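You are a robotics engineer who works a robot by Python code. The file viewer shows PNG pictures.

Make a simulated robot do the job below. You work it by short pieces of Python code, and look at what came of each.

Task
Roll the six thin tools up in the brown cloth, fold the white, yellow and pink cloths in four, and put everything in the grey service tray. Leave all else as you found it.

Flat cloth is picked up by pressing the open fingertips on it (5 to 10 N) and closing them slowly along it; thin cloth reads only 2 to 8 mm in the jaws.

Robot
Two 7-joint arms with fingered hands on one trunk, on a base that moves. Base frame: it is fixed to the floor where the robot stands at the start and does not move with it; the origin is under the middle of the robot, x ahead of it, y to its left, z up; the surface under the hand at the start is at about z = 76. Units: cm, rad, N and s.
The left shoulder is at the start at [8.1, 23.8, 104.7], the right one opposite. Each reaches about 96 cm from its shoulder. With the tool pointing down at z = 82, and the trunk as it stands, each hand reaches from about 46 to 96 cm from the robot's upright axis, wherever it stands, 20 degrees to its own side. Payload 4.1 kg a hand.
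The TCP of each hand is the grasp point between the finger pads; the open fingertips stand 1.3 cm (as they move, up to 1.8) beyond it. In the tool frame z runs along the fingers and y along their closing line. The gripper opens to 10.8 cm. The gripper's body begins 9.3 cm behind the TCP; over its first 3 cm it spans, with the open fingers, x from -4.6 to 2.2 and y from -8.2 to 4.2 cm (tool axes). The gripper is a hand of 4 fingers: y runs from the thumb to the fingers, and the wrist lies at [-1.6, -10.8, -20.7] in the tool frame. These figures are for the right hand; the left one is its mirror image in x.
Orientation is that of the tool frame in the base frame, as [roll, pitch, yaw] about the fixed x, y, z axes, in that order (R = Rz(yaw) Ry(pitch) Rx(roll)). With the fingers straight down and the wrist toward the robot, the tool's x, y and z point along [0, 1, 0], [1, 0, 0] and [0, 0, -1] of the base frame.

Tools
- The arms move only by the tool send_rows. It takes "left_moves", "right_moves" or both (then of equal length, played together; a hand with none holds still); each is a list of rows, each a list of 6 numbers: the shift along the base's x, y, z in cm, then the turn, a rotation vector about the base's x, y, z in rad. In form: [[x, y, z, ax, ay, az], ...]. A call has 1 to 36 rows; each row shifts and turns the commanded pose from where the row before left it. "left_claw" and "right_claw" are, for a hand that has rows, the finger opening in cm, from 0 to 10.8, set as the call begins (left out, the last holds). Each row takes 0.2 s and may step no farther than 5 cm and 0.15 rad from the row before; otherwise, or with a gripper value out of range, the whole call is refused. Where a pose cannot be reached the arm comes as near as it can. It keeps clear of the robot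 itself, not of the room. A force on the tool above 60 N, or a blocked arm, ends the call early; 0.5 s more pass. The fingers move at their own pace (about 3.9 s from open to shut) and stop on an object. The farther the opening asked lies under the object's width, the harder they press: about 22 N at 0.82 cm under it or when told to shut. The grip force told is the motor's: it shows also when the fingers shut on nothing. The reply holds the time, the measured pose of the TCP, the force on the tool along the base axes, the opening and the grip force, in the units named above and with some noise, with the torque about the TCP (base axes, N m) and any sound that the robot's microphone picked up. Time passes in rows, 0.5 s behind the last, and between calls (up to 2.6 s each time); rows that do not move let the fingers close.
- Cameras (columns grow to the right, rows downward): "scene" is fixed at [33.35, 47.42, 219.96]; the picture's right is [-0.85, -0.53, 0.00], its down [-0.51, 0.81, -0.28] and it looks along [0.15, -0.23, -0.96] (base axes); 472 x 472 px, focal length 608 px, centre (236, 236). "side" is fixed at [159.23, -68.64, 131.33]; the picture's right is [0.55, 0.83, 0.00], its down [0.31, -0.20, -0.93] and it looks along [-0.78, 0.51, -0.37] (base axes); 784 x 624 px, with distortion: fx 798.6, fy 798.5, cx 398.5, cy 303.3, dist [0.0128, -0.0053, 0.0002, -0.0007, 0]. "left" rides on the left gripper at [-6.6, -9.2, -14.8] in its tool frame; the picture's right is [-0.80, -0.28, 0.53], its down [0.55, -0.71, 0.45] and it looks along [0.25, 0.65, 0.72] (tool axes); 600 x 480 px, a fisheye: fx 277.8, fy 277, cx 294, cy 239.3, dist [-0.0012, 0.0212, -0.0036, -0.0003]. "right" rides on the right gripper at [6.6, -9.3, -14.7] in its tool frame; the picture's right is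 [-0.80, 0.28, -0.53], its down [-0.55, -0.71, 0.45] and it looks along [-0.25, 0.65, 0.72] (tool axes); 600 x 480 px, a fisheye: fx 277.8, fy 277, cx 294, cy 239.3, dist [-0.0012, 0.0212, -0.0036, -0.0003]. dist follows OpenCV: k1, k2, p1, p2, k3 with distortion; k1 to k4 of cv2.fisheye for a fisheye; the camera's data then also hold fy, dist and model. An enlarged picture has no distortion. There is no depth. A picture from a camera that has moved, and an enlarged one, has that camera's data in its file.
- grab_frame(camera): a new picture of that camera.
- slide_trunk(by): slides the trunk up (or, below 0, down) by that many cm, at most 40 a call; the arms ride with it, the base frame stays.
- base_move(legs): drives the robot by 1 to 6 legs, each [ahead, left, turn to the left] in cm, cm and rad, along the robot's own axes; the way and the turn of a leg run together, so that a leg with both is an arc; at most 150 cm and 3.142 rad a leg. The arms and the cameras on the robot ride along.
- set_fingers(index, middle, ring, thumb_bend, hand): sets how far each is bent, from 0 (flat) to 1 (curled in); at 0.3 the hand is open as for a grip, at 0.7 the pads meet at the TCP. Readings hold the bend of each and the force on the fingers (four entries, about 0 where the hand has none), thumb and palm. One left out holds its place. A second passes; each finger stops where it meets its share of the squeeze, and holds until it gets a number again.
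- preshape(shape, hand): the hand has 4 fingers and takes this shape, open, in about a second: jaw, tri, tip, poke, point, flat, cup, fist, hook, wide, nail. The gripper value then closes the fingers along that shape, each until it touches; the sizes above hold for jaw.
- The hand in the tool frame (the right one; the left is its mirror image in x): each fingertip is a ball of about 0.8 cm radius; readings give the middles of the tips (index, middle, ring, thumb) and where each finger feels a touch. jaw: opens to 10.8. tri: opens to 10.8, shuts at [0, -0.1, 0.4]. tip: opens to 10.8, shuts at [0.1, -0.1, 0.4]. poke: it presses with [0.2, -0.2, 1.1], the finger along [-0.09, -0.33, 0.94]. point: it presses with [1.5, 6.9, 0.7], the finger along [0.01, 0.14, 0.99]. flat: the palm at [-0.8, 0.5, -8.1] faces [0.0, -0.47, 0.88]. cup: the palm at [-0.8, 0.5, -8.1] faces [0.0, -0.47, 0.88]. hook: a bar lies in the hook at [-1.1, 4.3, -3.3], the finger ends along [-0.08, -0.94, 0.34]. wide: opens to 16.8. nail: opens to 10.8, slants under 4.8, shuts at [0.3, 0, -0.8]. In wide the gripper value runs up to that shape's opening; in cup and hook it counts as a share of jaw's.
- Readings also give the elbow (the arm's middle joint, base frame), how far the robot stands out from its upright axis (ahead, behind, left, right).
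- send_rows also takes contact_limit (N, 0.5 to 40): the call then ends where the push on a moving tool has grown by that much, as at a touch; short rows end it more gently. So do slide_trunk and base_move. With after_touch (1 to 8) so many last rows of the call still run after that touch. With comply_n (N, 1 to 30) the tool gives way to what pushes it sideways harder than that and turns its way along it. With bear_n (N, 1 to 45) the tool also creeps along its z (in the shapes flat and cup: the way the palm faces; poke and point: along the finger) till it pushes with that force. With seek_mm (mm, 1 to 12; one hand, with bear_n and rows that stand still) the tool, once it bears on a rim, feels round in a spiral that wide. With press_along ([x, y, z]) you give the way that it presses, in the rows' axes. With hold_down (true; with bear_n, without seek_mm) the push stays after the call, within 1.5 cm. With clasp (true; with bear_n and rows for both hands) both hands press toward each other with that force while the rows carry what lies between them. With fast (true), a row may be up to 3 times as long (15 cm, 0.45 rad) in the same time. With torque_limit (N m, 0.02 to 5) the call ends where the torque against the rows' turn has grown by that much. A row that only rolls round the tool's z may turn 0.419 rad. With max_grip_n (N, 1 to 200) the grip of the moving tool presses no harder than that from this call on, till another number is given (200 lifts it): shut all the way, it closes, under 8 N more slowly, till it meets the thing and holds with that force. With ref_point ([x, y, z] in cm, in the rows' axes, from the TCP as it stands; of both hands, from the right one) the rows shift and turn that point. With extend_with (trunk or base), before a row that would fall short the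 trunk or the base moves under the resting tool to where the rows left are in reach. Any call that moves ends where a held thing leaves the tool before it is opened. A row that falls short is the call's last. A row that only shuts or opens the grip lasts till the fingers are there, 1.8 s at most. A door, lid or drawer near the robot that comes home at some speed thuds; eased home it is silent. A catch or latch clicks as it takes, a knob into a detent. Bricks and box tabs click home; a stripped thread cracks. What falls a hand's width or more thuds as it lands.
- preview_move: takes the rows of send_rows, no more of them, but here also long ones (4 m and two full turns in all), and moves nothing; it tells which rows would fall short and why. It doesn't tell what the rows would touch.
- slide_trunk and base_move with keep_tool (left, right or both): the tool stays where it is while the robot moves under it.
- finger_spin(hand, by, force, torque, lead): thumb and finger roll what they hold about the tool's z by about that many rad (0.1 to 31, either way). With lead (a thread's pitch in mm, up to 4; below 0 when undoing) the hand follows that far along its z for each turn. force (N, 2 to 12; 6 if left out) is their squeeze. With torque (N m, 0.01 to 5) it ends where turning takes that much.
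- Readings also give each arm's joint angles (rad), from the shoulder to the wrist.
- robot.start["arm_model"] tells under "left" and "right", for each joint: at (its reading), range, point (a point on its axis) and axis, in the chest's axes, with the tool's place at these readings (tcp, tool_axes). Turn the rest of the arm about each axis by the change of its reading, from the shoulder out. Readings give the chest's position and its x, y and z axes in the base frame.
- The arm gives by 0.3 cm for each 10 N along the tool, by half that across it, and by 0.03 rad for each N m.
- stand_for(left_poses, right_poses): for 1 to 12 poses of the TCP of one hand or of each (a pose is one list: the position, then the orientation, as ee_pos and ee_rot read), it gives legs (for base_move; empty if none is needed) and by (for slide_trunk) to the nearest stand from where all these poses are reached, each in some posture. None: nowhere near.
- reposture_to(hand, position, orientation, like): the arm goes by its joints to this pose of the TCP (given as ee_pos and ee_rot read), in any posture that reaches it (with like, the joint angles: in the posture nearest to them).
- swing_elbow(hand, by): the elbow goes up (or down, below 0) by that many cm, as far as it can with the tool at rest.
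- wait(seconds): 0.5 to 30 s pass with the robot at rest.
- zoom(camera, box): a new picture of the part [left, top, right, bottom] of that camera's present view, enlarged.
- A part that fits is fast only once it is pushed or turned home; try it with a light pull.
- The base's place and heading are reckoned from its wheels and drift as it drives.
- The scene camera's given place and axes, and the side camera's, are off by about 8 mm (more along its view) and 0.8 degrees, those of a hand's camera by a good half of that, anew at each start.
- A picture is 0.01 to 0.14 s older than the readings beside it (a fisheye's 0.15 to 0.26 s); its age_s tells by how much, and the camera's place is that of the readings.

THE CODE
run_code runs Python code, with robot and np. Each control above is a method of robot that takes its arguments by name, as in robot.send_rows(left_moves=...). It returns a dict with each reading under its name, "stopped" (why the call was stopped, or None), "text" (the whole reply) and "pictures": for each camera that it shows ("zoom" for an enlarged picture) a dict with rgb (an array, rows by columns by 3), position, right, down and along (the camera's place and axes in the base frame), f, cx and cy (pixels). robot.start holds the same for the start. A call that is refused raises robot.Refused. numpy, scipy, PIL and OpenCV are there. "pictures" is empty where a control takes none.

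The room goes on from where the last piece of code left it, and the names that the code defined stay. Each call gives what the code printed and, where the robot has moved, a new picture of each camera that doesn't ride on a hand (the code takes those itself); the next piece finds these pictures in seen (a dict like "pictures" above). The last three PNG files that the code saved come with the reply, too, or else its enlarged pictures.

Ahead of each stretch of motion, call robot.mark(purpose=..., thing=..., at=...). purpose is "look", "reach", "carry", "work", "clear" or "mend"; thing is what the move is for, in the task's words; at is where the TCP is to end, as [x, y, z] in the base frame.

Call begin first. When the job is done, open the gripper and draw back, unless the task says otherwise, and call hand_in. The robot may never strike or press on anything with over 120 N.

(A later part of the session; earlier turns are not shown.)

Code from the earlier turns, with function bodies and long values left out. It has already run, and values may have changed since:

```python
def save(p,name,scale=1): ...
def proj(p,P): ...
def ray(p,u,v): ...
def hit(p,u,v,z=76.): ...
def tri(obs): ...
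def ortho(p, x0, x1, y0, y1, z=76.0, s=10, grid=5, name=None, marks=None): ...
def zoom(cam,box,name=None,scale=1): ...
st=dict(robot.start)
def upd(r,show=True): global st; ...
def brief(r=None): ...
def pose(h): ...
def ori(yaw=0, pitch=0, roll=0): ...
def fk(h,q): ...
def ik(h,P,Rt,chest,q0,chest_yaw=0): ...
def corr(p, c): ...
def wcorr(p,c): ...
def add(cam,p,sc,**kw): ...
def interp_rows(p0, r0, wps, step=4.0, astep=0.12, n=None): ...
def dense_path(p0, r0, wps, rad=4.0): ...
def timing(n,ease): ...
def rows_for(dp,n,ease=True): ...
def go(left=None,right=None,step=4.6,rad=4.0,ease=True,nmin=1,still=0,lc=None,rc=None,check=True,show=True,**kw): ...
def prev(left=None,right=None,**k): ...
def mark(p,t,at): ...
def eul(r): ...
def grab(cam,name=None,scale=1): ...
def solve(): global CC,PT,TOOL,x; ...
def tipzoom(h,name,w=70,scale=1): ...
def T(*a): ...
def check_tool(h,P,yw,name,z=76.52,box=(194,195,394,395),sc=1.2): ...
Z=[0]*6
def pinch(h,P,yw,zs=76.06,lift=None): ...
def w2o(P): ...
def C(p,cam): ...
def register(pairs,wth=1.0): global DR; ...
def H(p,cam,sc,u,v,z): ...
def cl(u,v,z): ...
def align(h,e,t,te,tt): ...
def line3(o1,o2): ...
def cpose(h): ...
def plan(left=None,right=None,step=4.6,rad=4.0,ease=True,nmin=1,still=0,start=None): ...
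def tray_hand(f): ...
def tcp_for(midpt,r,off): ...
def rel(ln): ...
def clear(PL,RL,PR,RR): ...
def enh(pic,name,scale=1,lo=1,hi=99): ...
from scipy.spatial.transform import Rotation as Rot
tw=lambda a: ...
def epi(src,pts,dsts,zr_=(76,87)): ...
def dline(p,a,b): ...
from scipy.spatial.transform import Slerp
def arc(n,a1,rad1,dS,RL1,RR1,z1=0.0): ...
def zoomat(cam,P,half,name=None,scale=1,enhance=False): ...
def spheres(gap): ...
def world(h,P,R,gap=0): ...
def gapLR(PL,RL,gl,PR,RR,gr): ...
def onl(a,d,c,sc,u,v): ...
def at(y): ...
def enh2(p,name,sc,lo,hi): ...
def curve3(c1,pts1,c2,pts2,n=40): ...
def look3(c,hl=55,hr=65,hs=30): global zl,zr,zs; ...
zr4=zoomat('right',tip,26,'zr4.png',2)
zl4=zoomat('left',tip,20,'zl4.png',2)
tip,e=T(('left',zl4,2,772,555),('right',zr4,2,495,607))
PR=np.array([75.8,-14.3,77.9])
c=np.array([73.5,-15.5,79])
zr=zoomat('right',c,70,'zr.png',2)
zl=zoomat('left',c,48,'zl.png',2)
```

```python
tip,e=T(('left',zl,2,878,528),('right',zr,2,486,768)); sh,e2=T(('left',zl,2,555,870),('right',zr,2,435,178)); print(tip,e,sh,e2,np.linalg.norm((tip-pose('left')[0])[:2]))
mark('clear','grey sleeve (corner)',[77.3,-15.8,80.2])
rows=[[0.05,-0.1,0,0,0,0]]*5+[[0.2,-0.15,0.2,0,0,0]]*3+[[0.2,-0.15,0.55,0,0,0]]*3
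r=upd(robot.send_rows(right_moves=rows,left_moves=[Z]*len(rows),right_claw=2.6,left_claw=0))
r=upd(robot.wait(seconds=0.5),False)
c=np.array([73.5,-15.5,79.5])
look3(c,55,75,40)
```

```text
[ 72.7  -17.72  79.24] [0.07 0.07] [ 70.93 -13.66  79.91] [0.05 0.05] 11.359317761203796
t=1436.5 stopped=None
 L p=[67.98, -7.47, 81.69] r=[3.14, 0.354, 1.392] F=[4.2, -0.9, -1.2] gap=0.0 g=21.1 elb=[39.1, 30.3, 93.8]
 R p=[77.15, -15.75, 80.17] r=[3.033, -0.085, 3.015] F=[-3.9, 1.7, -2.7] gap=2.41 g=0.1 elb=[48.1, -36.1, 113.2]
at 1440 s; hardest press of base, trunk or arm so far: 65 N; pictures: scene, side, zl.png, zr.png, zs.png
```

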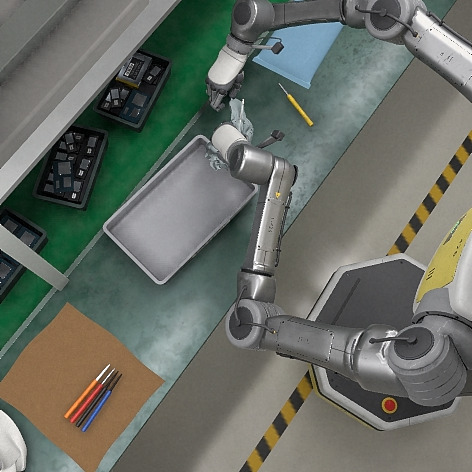

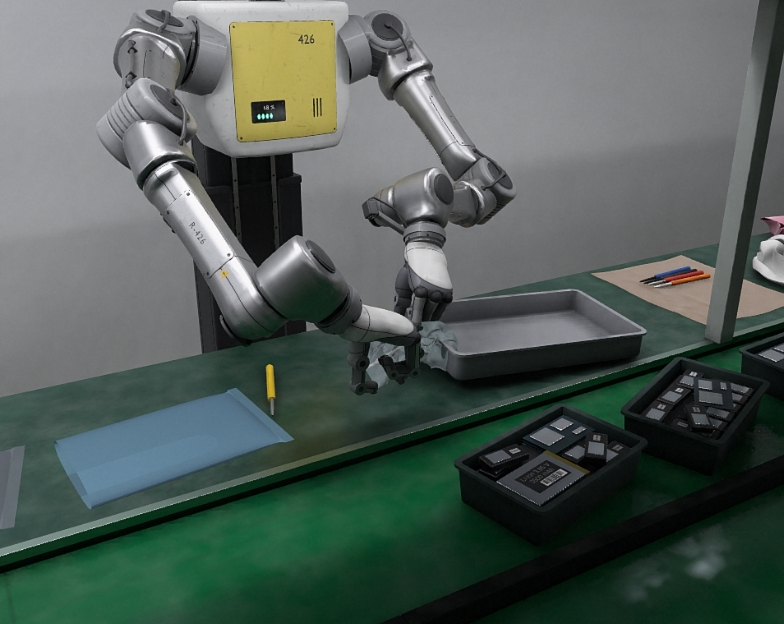

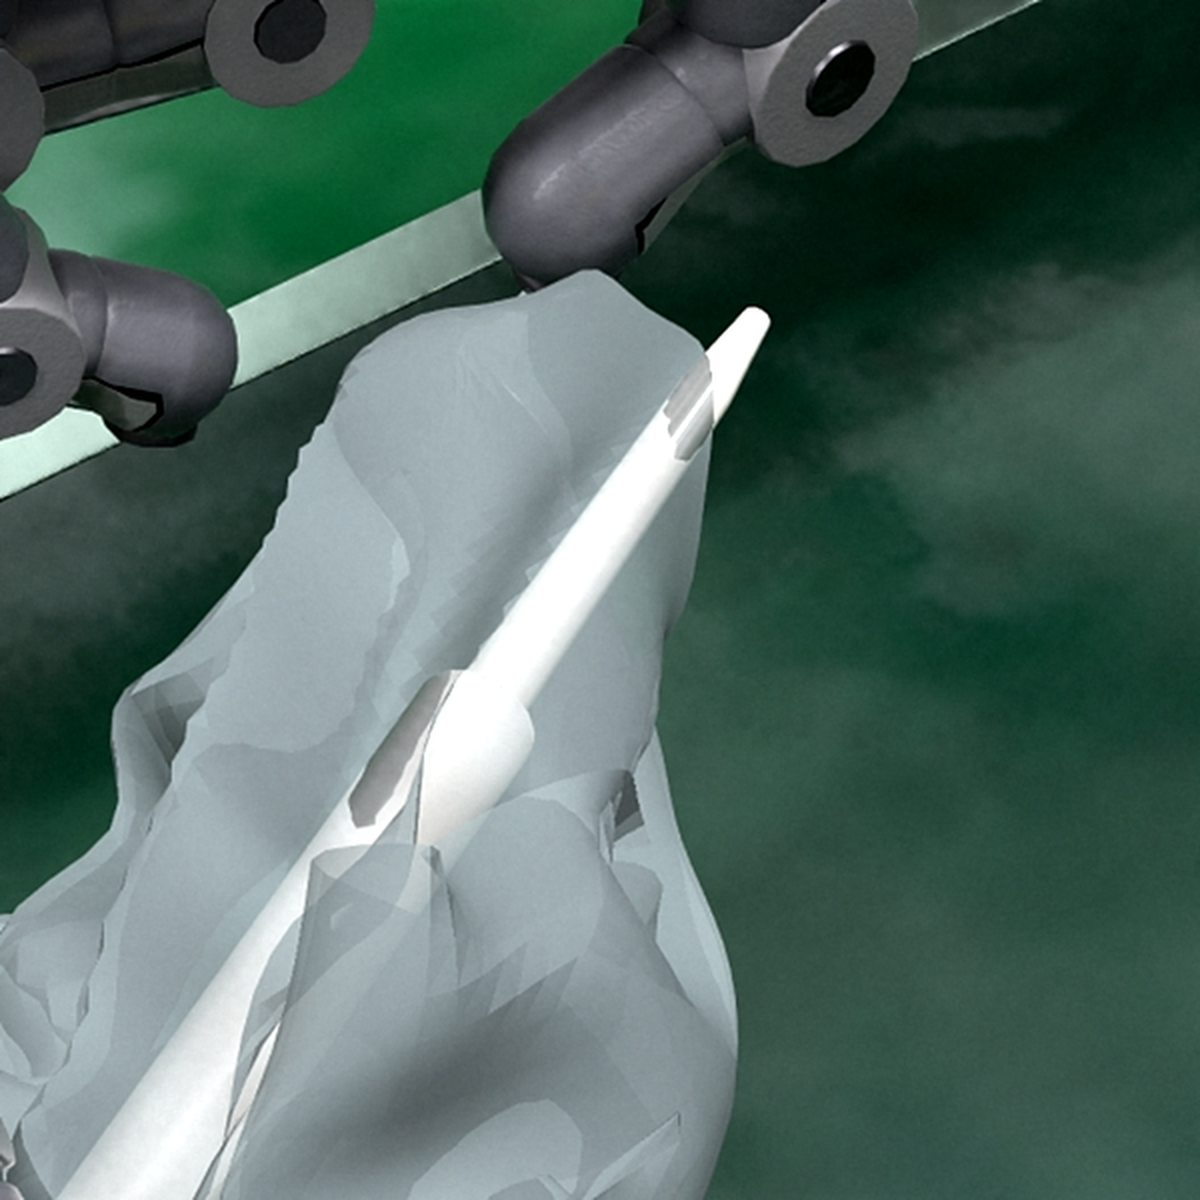

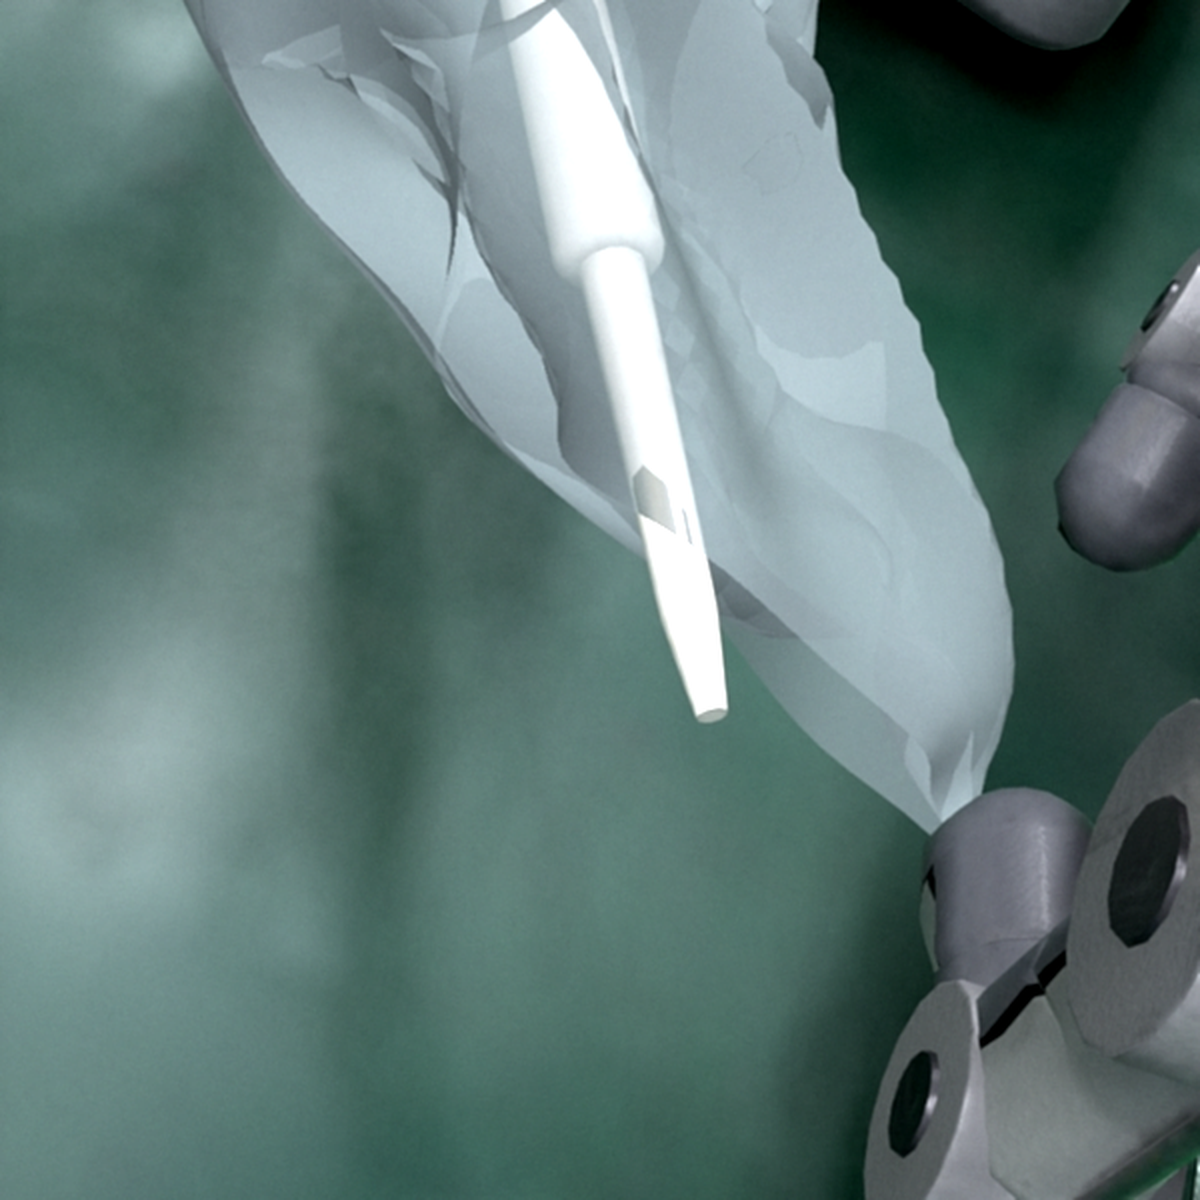

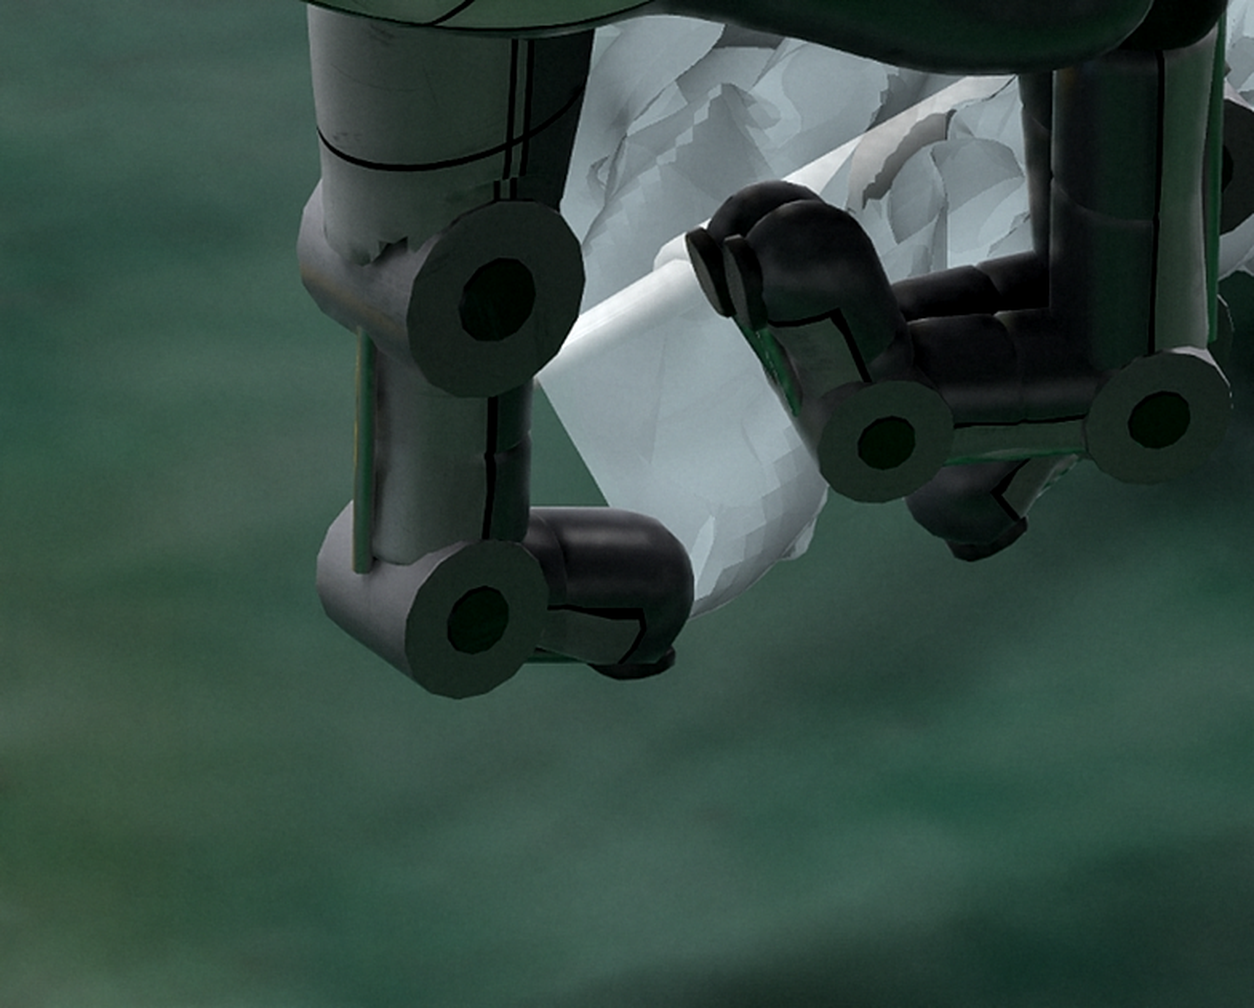

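```python
print(gapLR(*pose('left'),0,np.array([77.4,-14.3,82.5]),ori(84,0,5),8.0))
mark('mend','grey sleeve (caught on thumb nail)',[77.4,-14.3,82.5])
r=go(right=[((77.4,-14.3,82.5),ori(84,0,5))],left=[cpose('left')],lc=0,rc=8.0,nmin=10,ease=False,still=2)
r=upd(robot.wait(seconds=0.5),False)
p,R=pose('right'); print((p+R.apply(st['right_fingertips'])).round(2))
look3(np.array([73.5,-15.5,80.5]),55,75,40)
```

```text
(3.9, 2, 2)
t=1442.9 stopped=None
 L p=[68.01, -7.58, 81.7] r=[3.14, 0.354, 1.392] F=[5.4, -5.5, -1.1] gap=0.0 g=22.1 elb=[39.3, 30.4, 94.1]
 R p=[77.32, -14.15, 82.41] r=[3.136, -0.093, 3.029] F=[-4.9, 5.1, -1.3] gap=7.45 g=0.1 elb=[49.3, -34.2, 116.5]
[[ 77.83  -9.43  81.83]
 [ 78.56 -14.79  87.46]
 [ 80.4  -15.43  88.16]
 [ 77.25 -18.72  82.25]]
at 1446 s; hardest press of base, trunk or arm so far: 65 N; pictures: scene, side, zl.png, zr.png, zs.png
```

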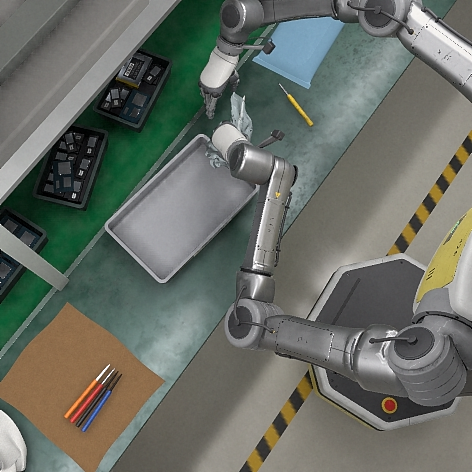

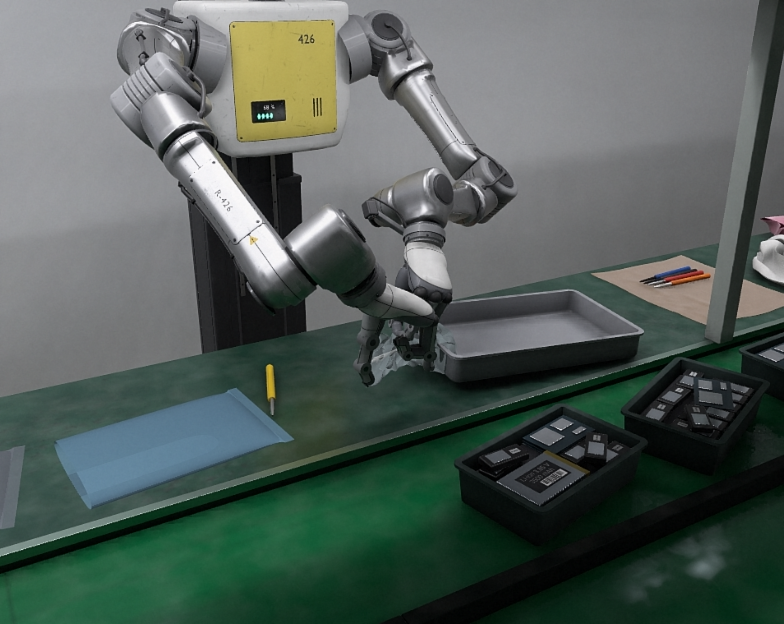

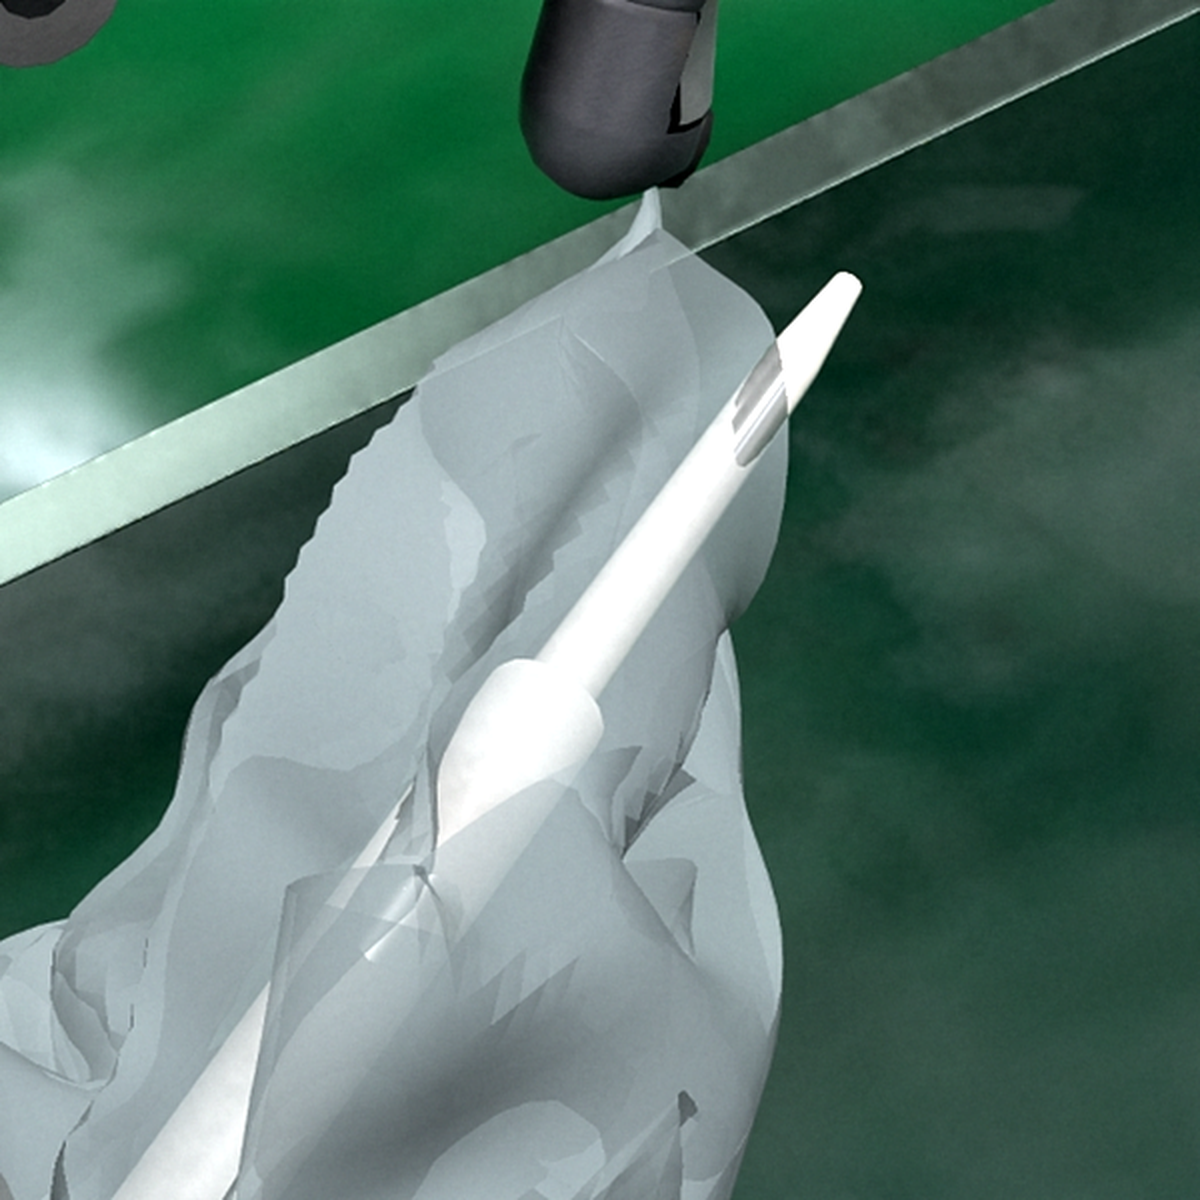

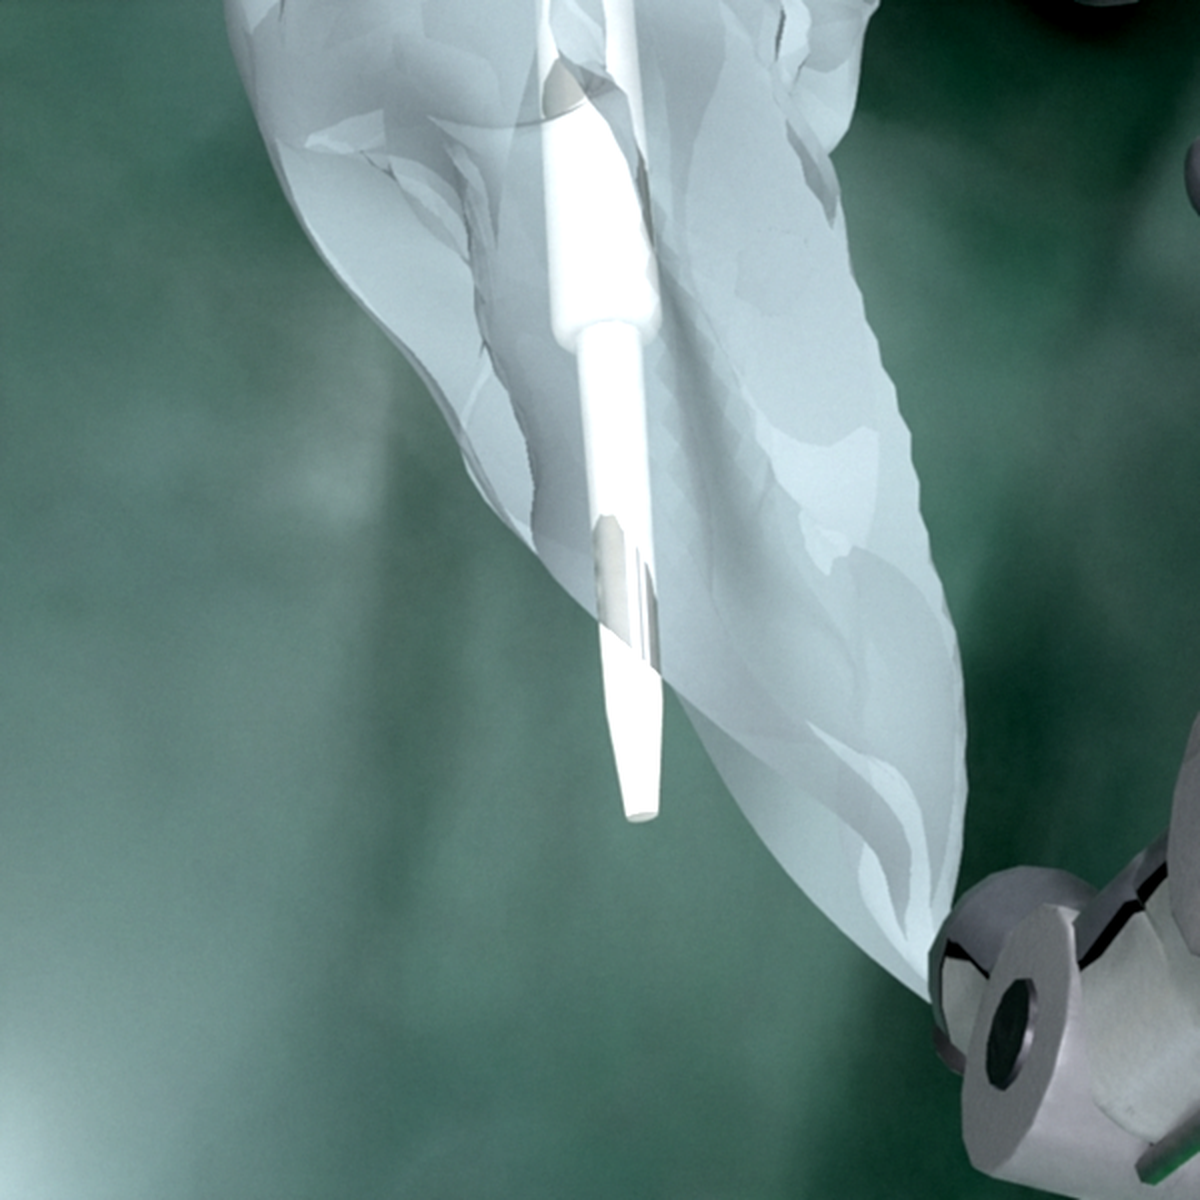

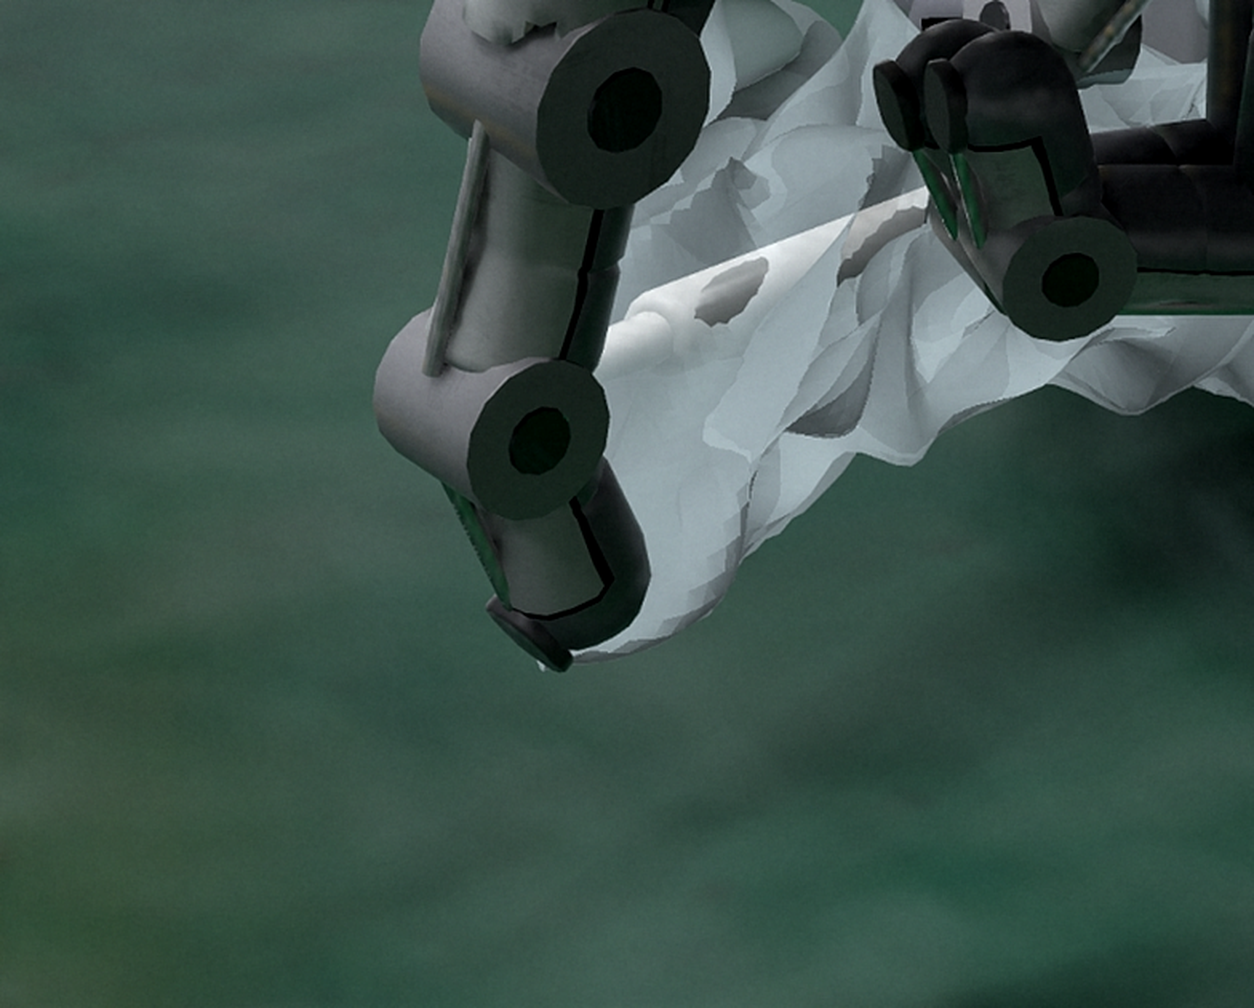

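```python
print(st['right_joint angles'],st["right joints allow a turn about the tool's z of"])
th=np.array([76.6,-17.9,81.2])
for (yw,pt,rl) in[(105,-10,0),(115,-10,-10),(125,-10,-15),(125,-10,-30),(115,-20,-20),(120,0,-20)]:
    R=ori(yw,pt,rl); P=th-R.apply([0,-2.0,-0.95])
    print(yw,pt,rl,P.round(1),gapLR(*pose('left'),0,P,R,2.4))
    a=plan(None,[(P,R)],4.6,4.0,True,1,0); print(robot.preview_move(**a)['text'].split('\n')[0][:250])
```

```text
[1.405, 0.632, -2.103, 0.766, -0.098, 0.976, 1.468] [1.047, -0.175]
105 -10 0 [ 76.  -15.8  80.6] (3.4, 2, 2)
every row is in reach
115 -10 -10 [ 75.8 -15.9  80.6] (3.6, 2, 2)
every row is in reach
125 -10 -15 [ 75.6 -16.   80.6] (4.2, 2, 2)
every row is in reach
125 -10 -30 [ 75.8 -15.9  80.7] (4.5, 1, 2)
every row is in reach
115 -20 -20 [ 76.  -15.8  81. ] (4.3, 2, 2)
every row is in reach
120 0 -20 [ 75.9 -16.   80.3] (3.5, 1, 2)
every row is in reach
at 1449 s; hardest press of base, trunk or arm so far: 65 N; pictures: scene, side
```

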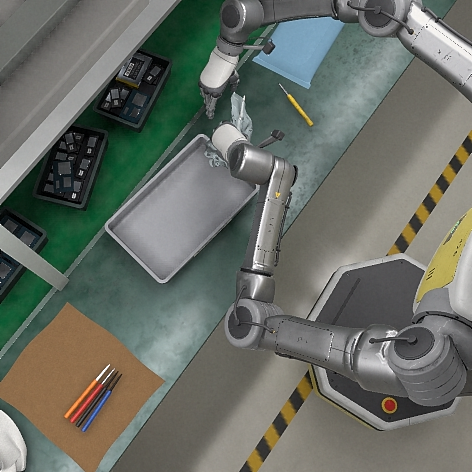

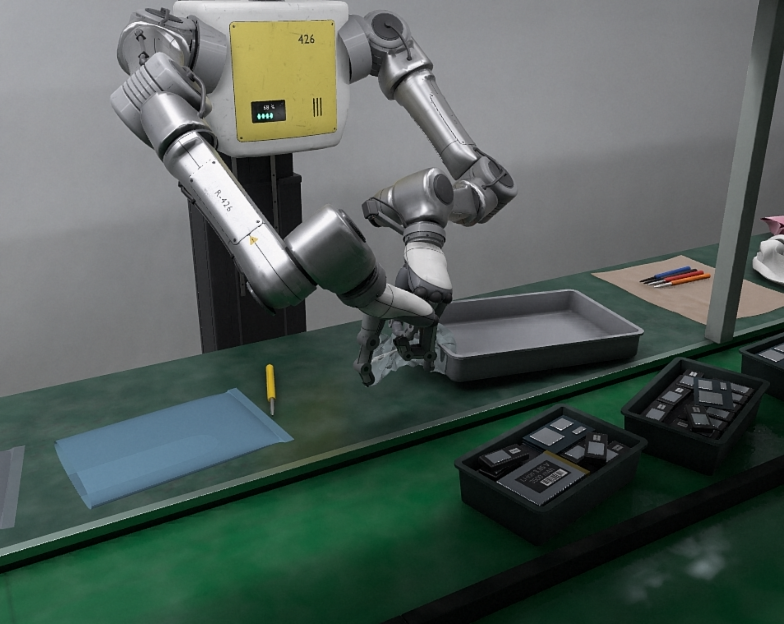

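```python
th=np.array([76.6,-17.9,81.3]); R=ori(122,-20,-14); P=th-R.apply([0,-2.3,-0.95])
print(P,gapLR(*pose('left'),0,P,R,3.0))
p0,R0_=cpose('right'); Rm=Slerp([0,1],Rot.concatenate([R0_,R]))(0.5); Pm=np.array([76.8,-18.2,81.9])-Rm.apply([0,-3.2,-0.5])
print(Pm,gapLR(*pose('left'),0,Pm,Rm,5.0))
mark('mend','grey sleeve (caught on thumb nail)',list(P))
r=go(right=[(Pm,Rm),(P,R)],left=[cpose('left'),cpose('left')],lc=0,rc=3.0,rad=2.5,still=1)
p,R_=pose('right'); print((p+R_.apply(st['right_fingertips'])).round(2))
u=np.array([0.6,-0.8,0.12])
r=upd(robot.send_rows(right_moves=[list(u*0.3)+[0,0,0]]*5+[Z]*2,left_moves=[Z]*7,left_claw=0))
r=upd(robot.wait(seconds=0.5),False)
look3(np.array([73.5,-15.5,80.5]),60,85,40)
```

```text
[ 75.48252612 -15.67796831  81.22045558] (4.2, 2, 2)
[ 76.17310323 -15.02640918  82.05912803] (2.3, 2, 2)
t=1451.3 stopped=None
 L p=[67.91, -7.45, 81.66] r=[-3.142, 0.353, 1.393] F=[0.6, -1.9, -2.0] gap=0.0 g=22.2 elb=[39.3, 30.5, 94.11]
 R p=[75.92, -15.83, 81.42] r=[2.816, 0.195, -2.722] F=[1.2, -0.8, -1.1] gap=2.3 g=0.8 elb=[48.3, -30.5, 108.3]
[[ 74.79 -14.57  82.81]
 [ 76.71 -17.82  86.62]
 [ 78.45 -17.73  87.56]
 [ 76.56 -17.66  81.73]]
t=1452.2 stopped=None
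 L p=[67.93, -7.43, 81.67] r=[-3.142, 0.353, 1.393] F=[0.8, -1.8, -2.1] gap=0.0 g=21.9 elb=[39.3, 30.5, 94.11]
 R p=[75.91, -15.99, 81.5] r=[2.816, 0.194, -2.723] F=[0.8, 0.3, -1.4] gap=2.28 g=0.8 elb=[48.3, -30.6, 108.3]
at 1456 s; hardest press of base, trunk or arm so far: 65 N; pictures: scene, side, zl.png, zr.png, zs.png
```

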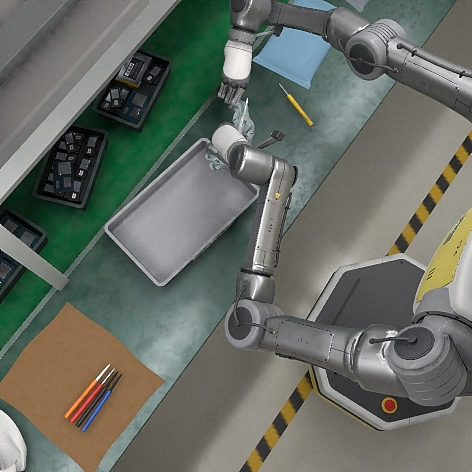

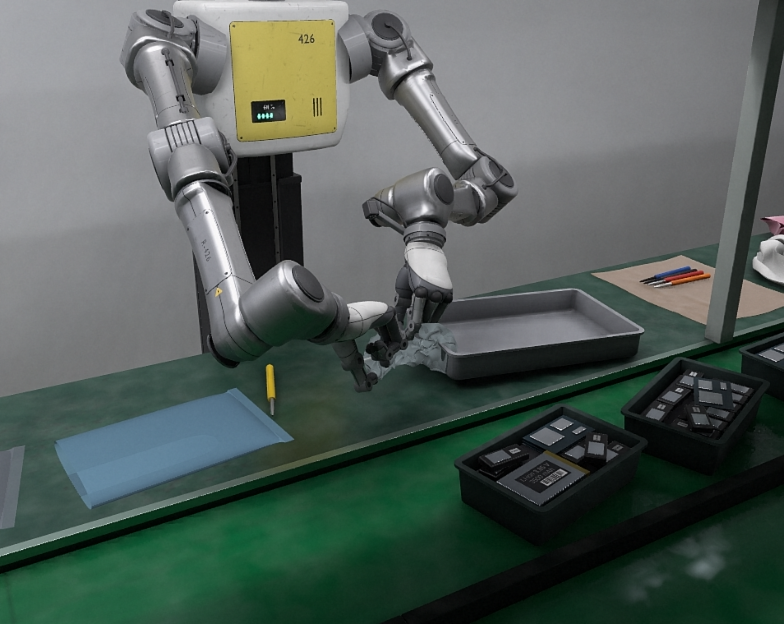

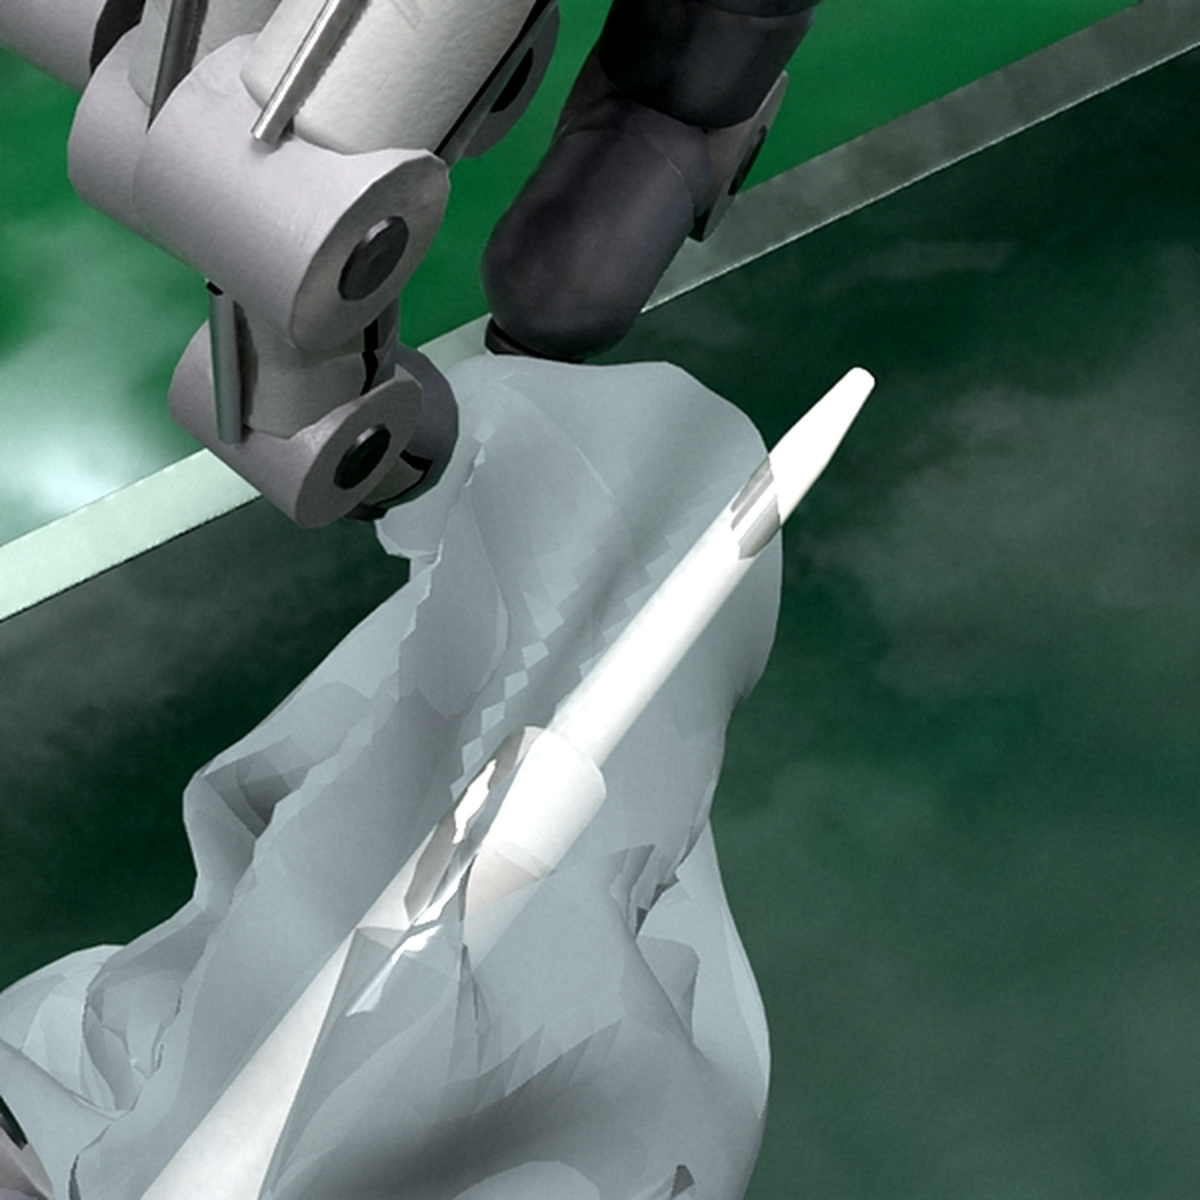

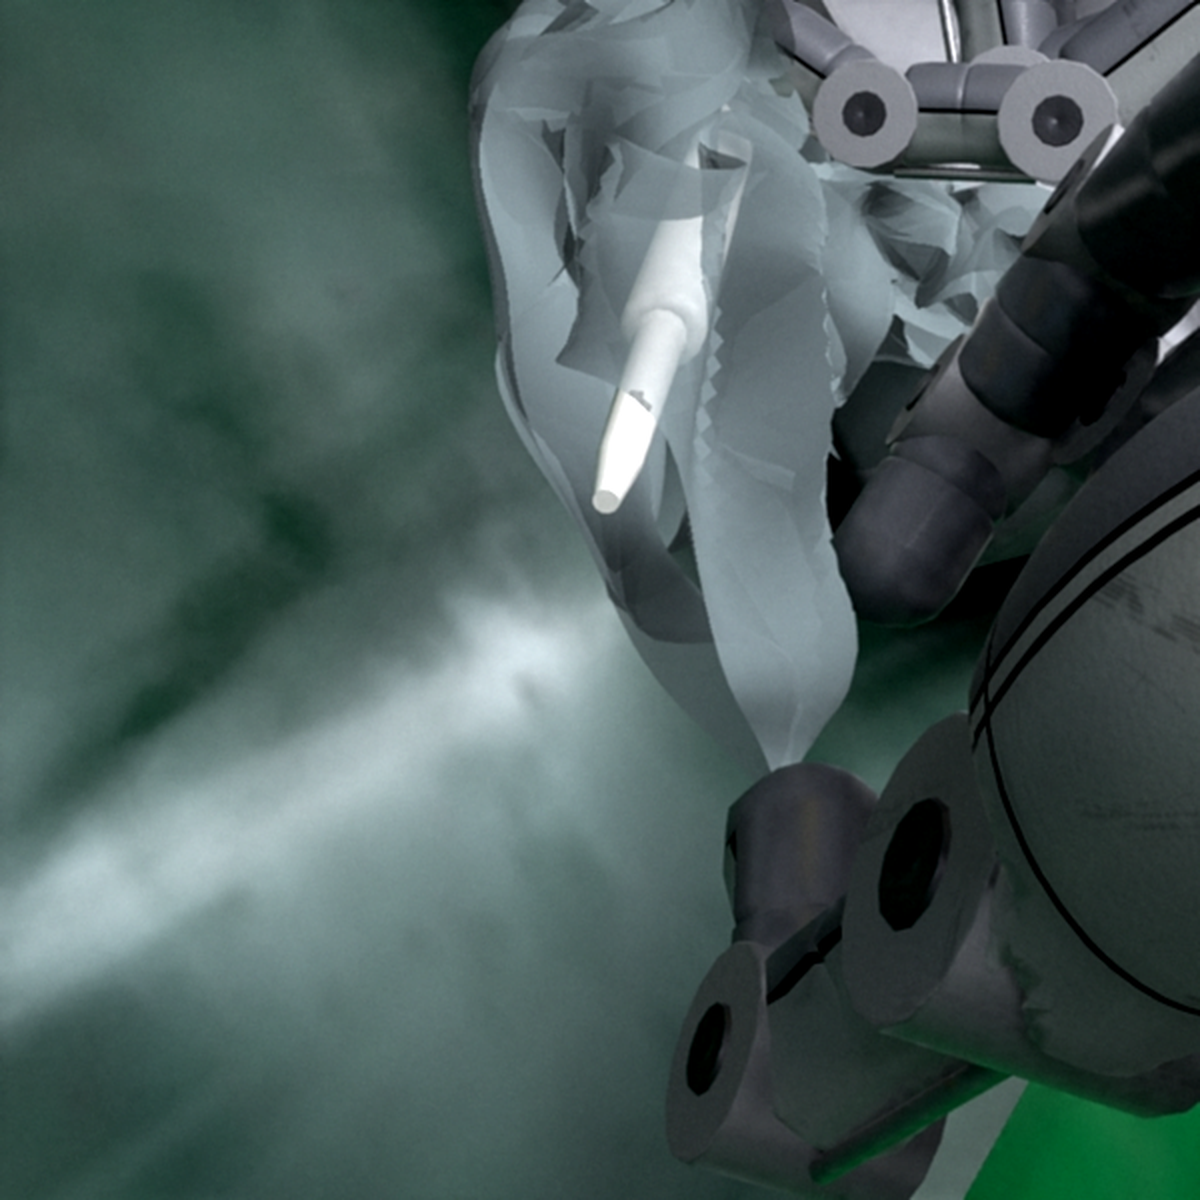

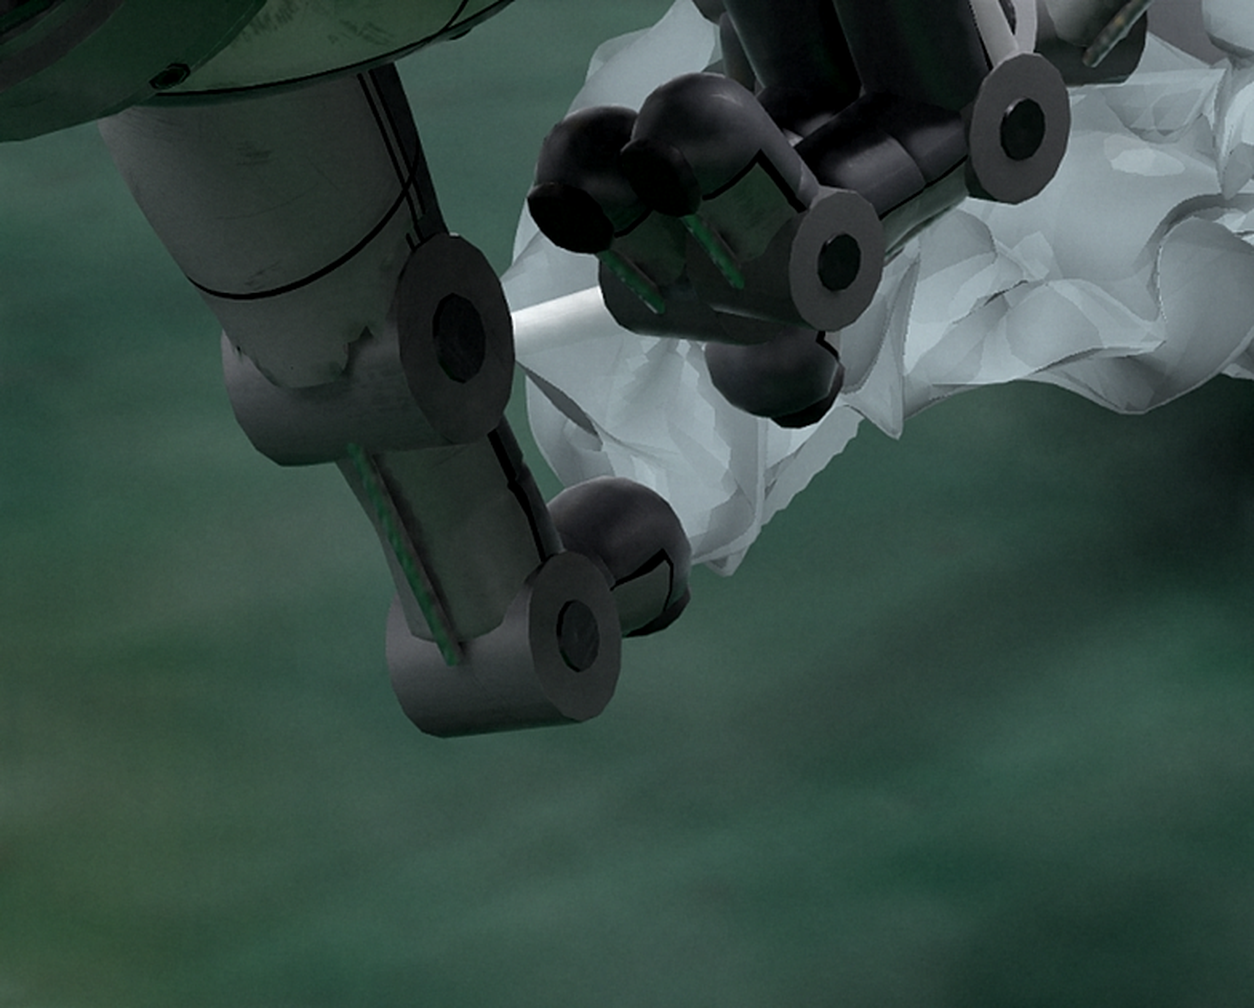

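```python
r=robot.wait(seconds=0.5); upd(r); print(r['text'][:1500])
print(st['right_joint angles'], [j['range'] for j in robot.start['arm_model']['right']['joints']] if 'joints' in robot.start['arm_model']['right'] else robot.start['arm_model']['right'].keys())
for u in([0.6,-0.8,0.12],[0.3,-0.95,0.1],[0,-1,0.1],[0.5,-0.8,0.4]):
    print(u,robot.preview_move(right_moves=[list(np.array(u)*0.3)+[0,0,0]]*6)['text'].split('\n')[0][:300])
    print(u,robot.preview_move(right_moves=[list(np.array(u)*0.3)+[0,0,-0.025]]*6)['text'].split('\n')[0][:300])
```

```text
t=1458.7 stopped=None
 L p=[67.92, -7.43, 81.67] r=[-3.142, 0.353, 1.393] F=[0.7, -1.5, -2.1] gap=0.0 g=22.3 elb=[39.3, 30.5, 94.11]
 R p=[75.9, -16.0, 81.5] r=[2.816, 0.194, -2.723] F=[0.6, 0.4, -1.4] gap=2.23 g=0.3 elb=[48.3, -30.6, 108.3]
t: 1458.7
left_ee_pos: [67.92, -7.43, 81.67]
left_ee_rot: [-3.142, 0.353, 1.393]
left_wrist_force: [0.7, -1.5, -2.1]
left_mean force: [0.74, -1.53, -2.08]
left_torque: [0.06, -0.15, -0.07]
left_finger_gap: 0.0
left_grasp_force: 22.3
left_shape: nail
left_bend: [0.75, 1.0, 1.0, 0.2]
left_finger forces: [0.1, 0.1, 0.0, 0.1, 0.0, 0.0]
left_fingertips: [[-0.43, 0.22, -0.85], [0.93, -0.15, -6.42], [2.78, -0.4, -7.08], [-0.2, -1.18, -0.68]]
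left_joint angles: [0.77, 0.319, -0.983, 1.684, 0.401, -1.162, 1.204]
left_elbow: [39.3, 30.5, 94.11]
right_ee_pos: [75.9, -16.0, 81.5]
right_ee_rot: [2.816, 0.194, -2.723]
right_wrist_force: [0.6, 0.4, -1.4]
right_mean force: [0.59, 0.42, -1.41]
right_torque: [0.43, 0.31, -0.05]
right_finger_gap: 2.23
right_grasp_force: 0.3
right_shape: nail
right_bend: [0.7, 0.94, 0.96, 0.31]
right_finger forces: [0.0, 0.1, 0.1, 0.0, 0.1, 0.0]
right_fingertips: [[0.24, 2.0, -0.87], [-0.93, -0.33, -5.32], [-2.76, -0.65, -6.09], [0.17, -1.64, -1.04]]
right_joint angles: [1.26, 0.452, -2.552, 0.305, 0.588, 1.581, 0.651]
right_elbow: [48.3, -30.6, 108.3]
trunk travel left (down, up): [-69.8, 24.2]
robot x, y, heading: [3.25, 0.08, 0.015]
stands out: [83.0, 29.0, 37.0, 43.0]
chest position: [3.91, 0.15, 119.18]
chest axes: [[0.9999, 0.0154, -0.0052], [-0.0154, 0.9999, 0.0007], [0.0052, -0.0007, 1.0]]
hardest press of base, trunk or arm so far: 65 N
stops so far: 1
[1.26, 0.452, -2.552, 0.305, 0.588, 1.581, 0.651] dict_keys(['at', 'range', 'point', 'axis', 'slides', 'tcp', 'tool_axes'])
[0.6, -0.8, 0.12] right hand would fall short: row 2, 4, 6 (row 2: joint 3 at its end (1 is at the shoulder); short by 0.5 cm and 0.0 rad; the last pose is in reach with the trunk moved by -5.0 cm; with extend_with the robot looks for a place from which the rows are in reach)
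[0.6, -0.8, 0.12] every row is in reach
[0.3, -0.95, 0.1] right hand would fall short: row 3, 6 (row 3: joint 3 at its end (1 is at the shoulder); short by 0.5 cm and 0.0 rad; the last pose is in reach with the trunk moved by -5.0 cm; with extend_with the robot looks for a place from which the rows are in reach)
[0.3, -0.95, 0.1] every row is in reach
[0, -1, 0.1] every row is in reach
[0, -1, 0.1] every row is in reach
[0.5, -0.8, 0.4] right hand would fall short: row 3, 6 (row 3: joint 3 at its end (1 is at the shoulder); short by 0.5 cm and 0.0 rad; the last pose is in reach with the trunk moved by -5.0 cm; with extend_with the robot looks for a place from which the rows are in reach)
[0.5, -0.8, 0.4] every row is in reach
at 1459 s; hardest press of base, trunk or arm so far: 65 N; pictures: scene, side
```

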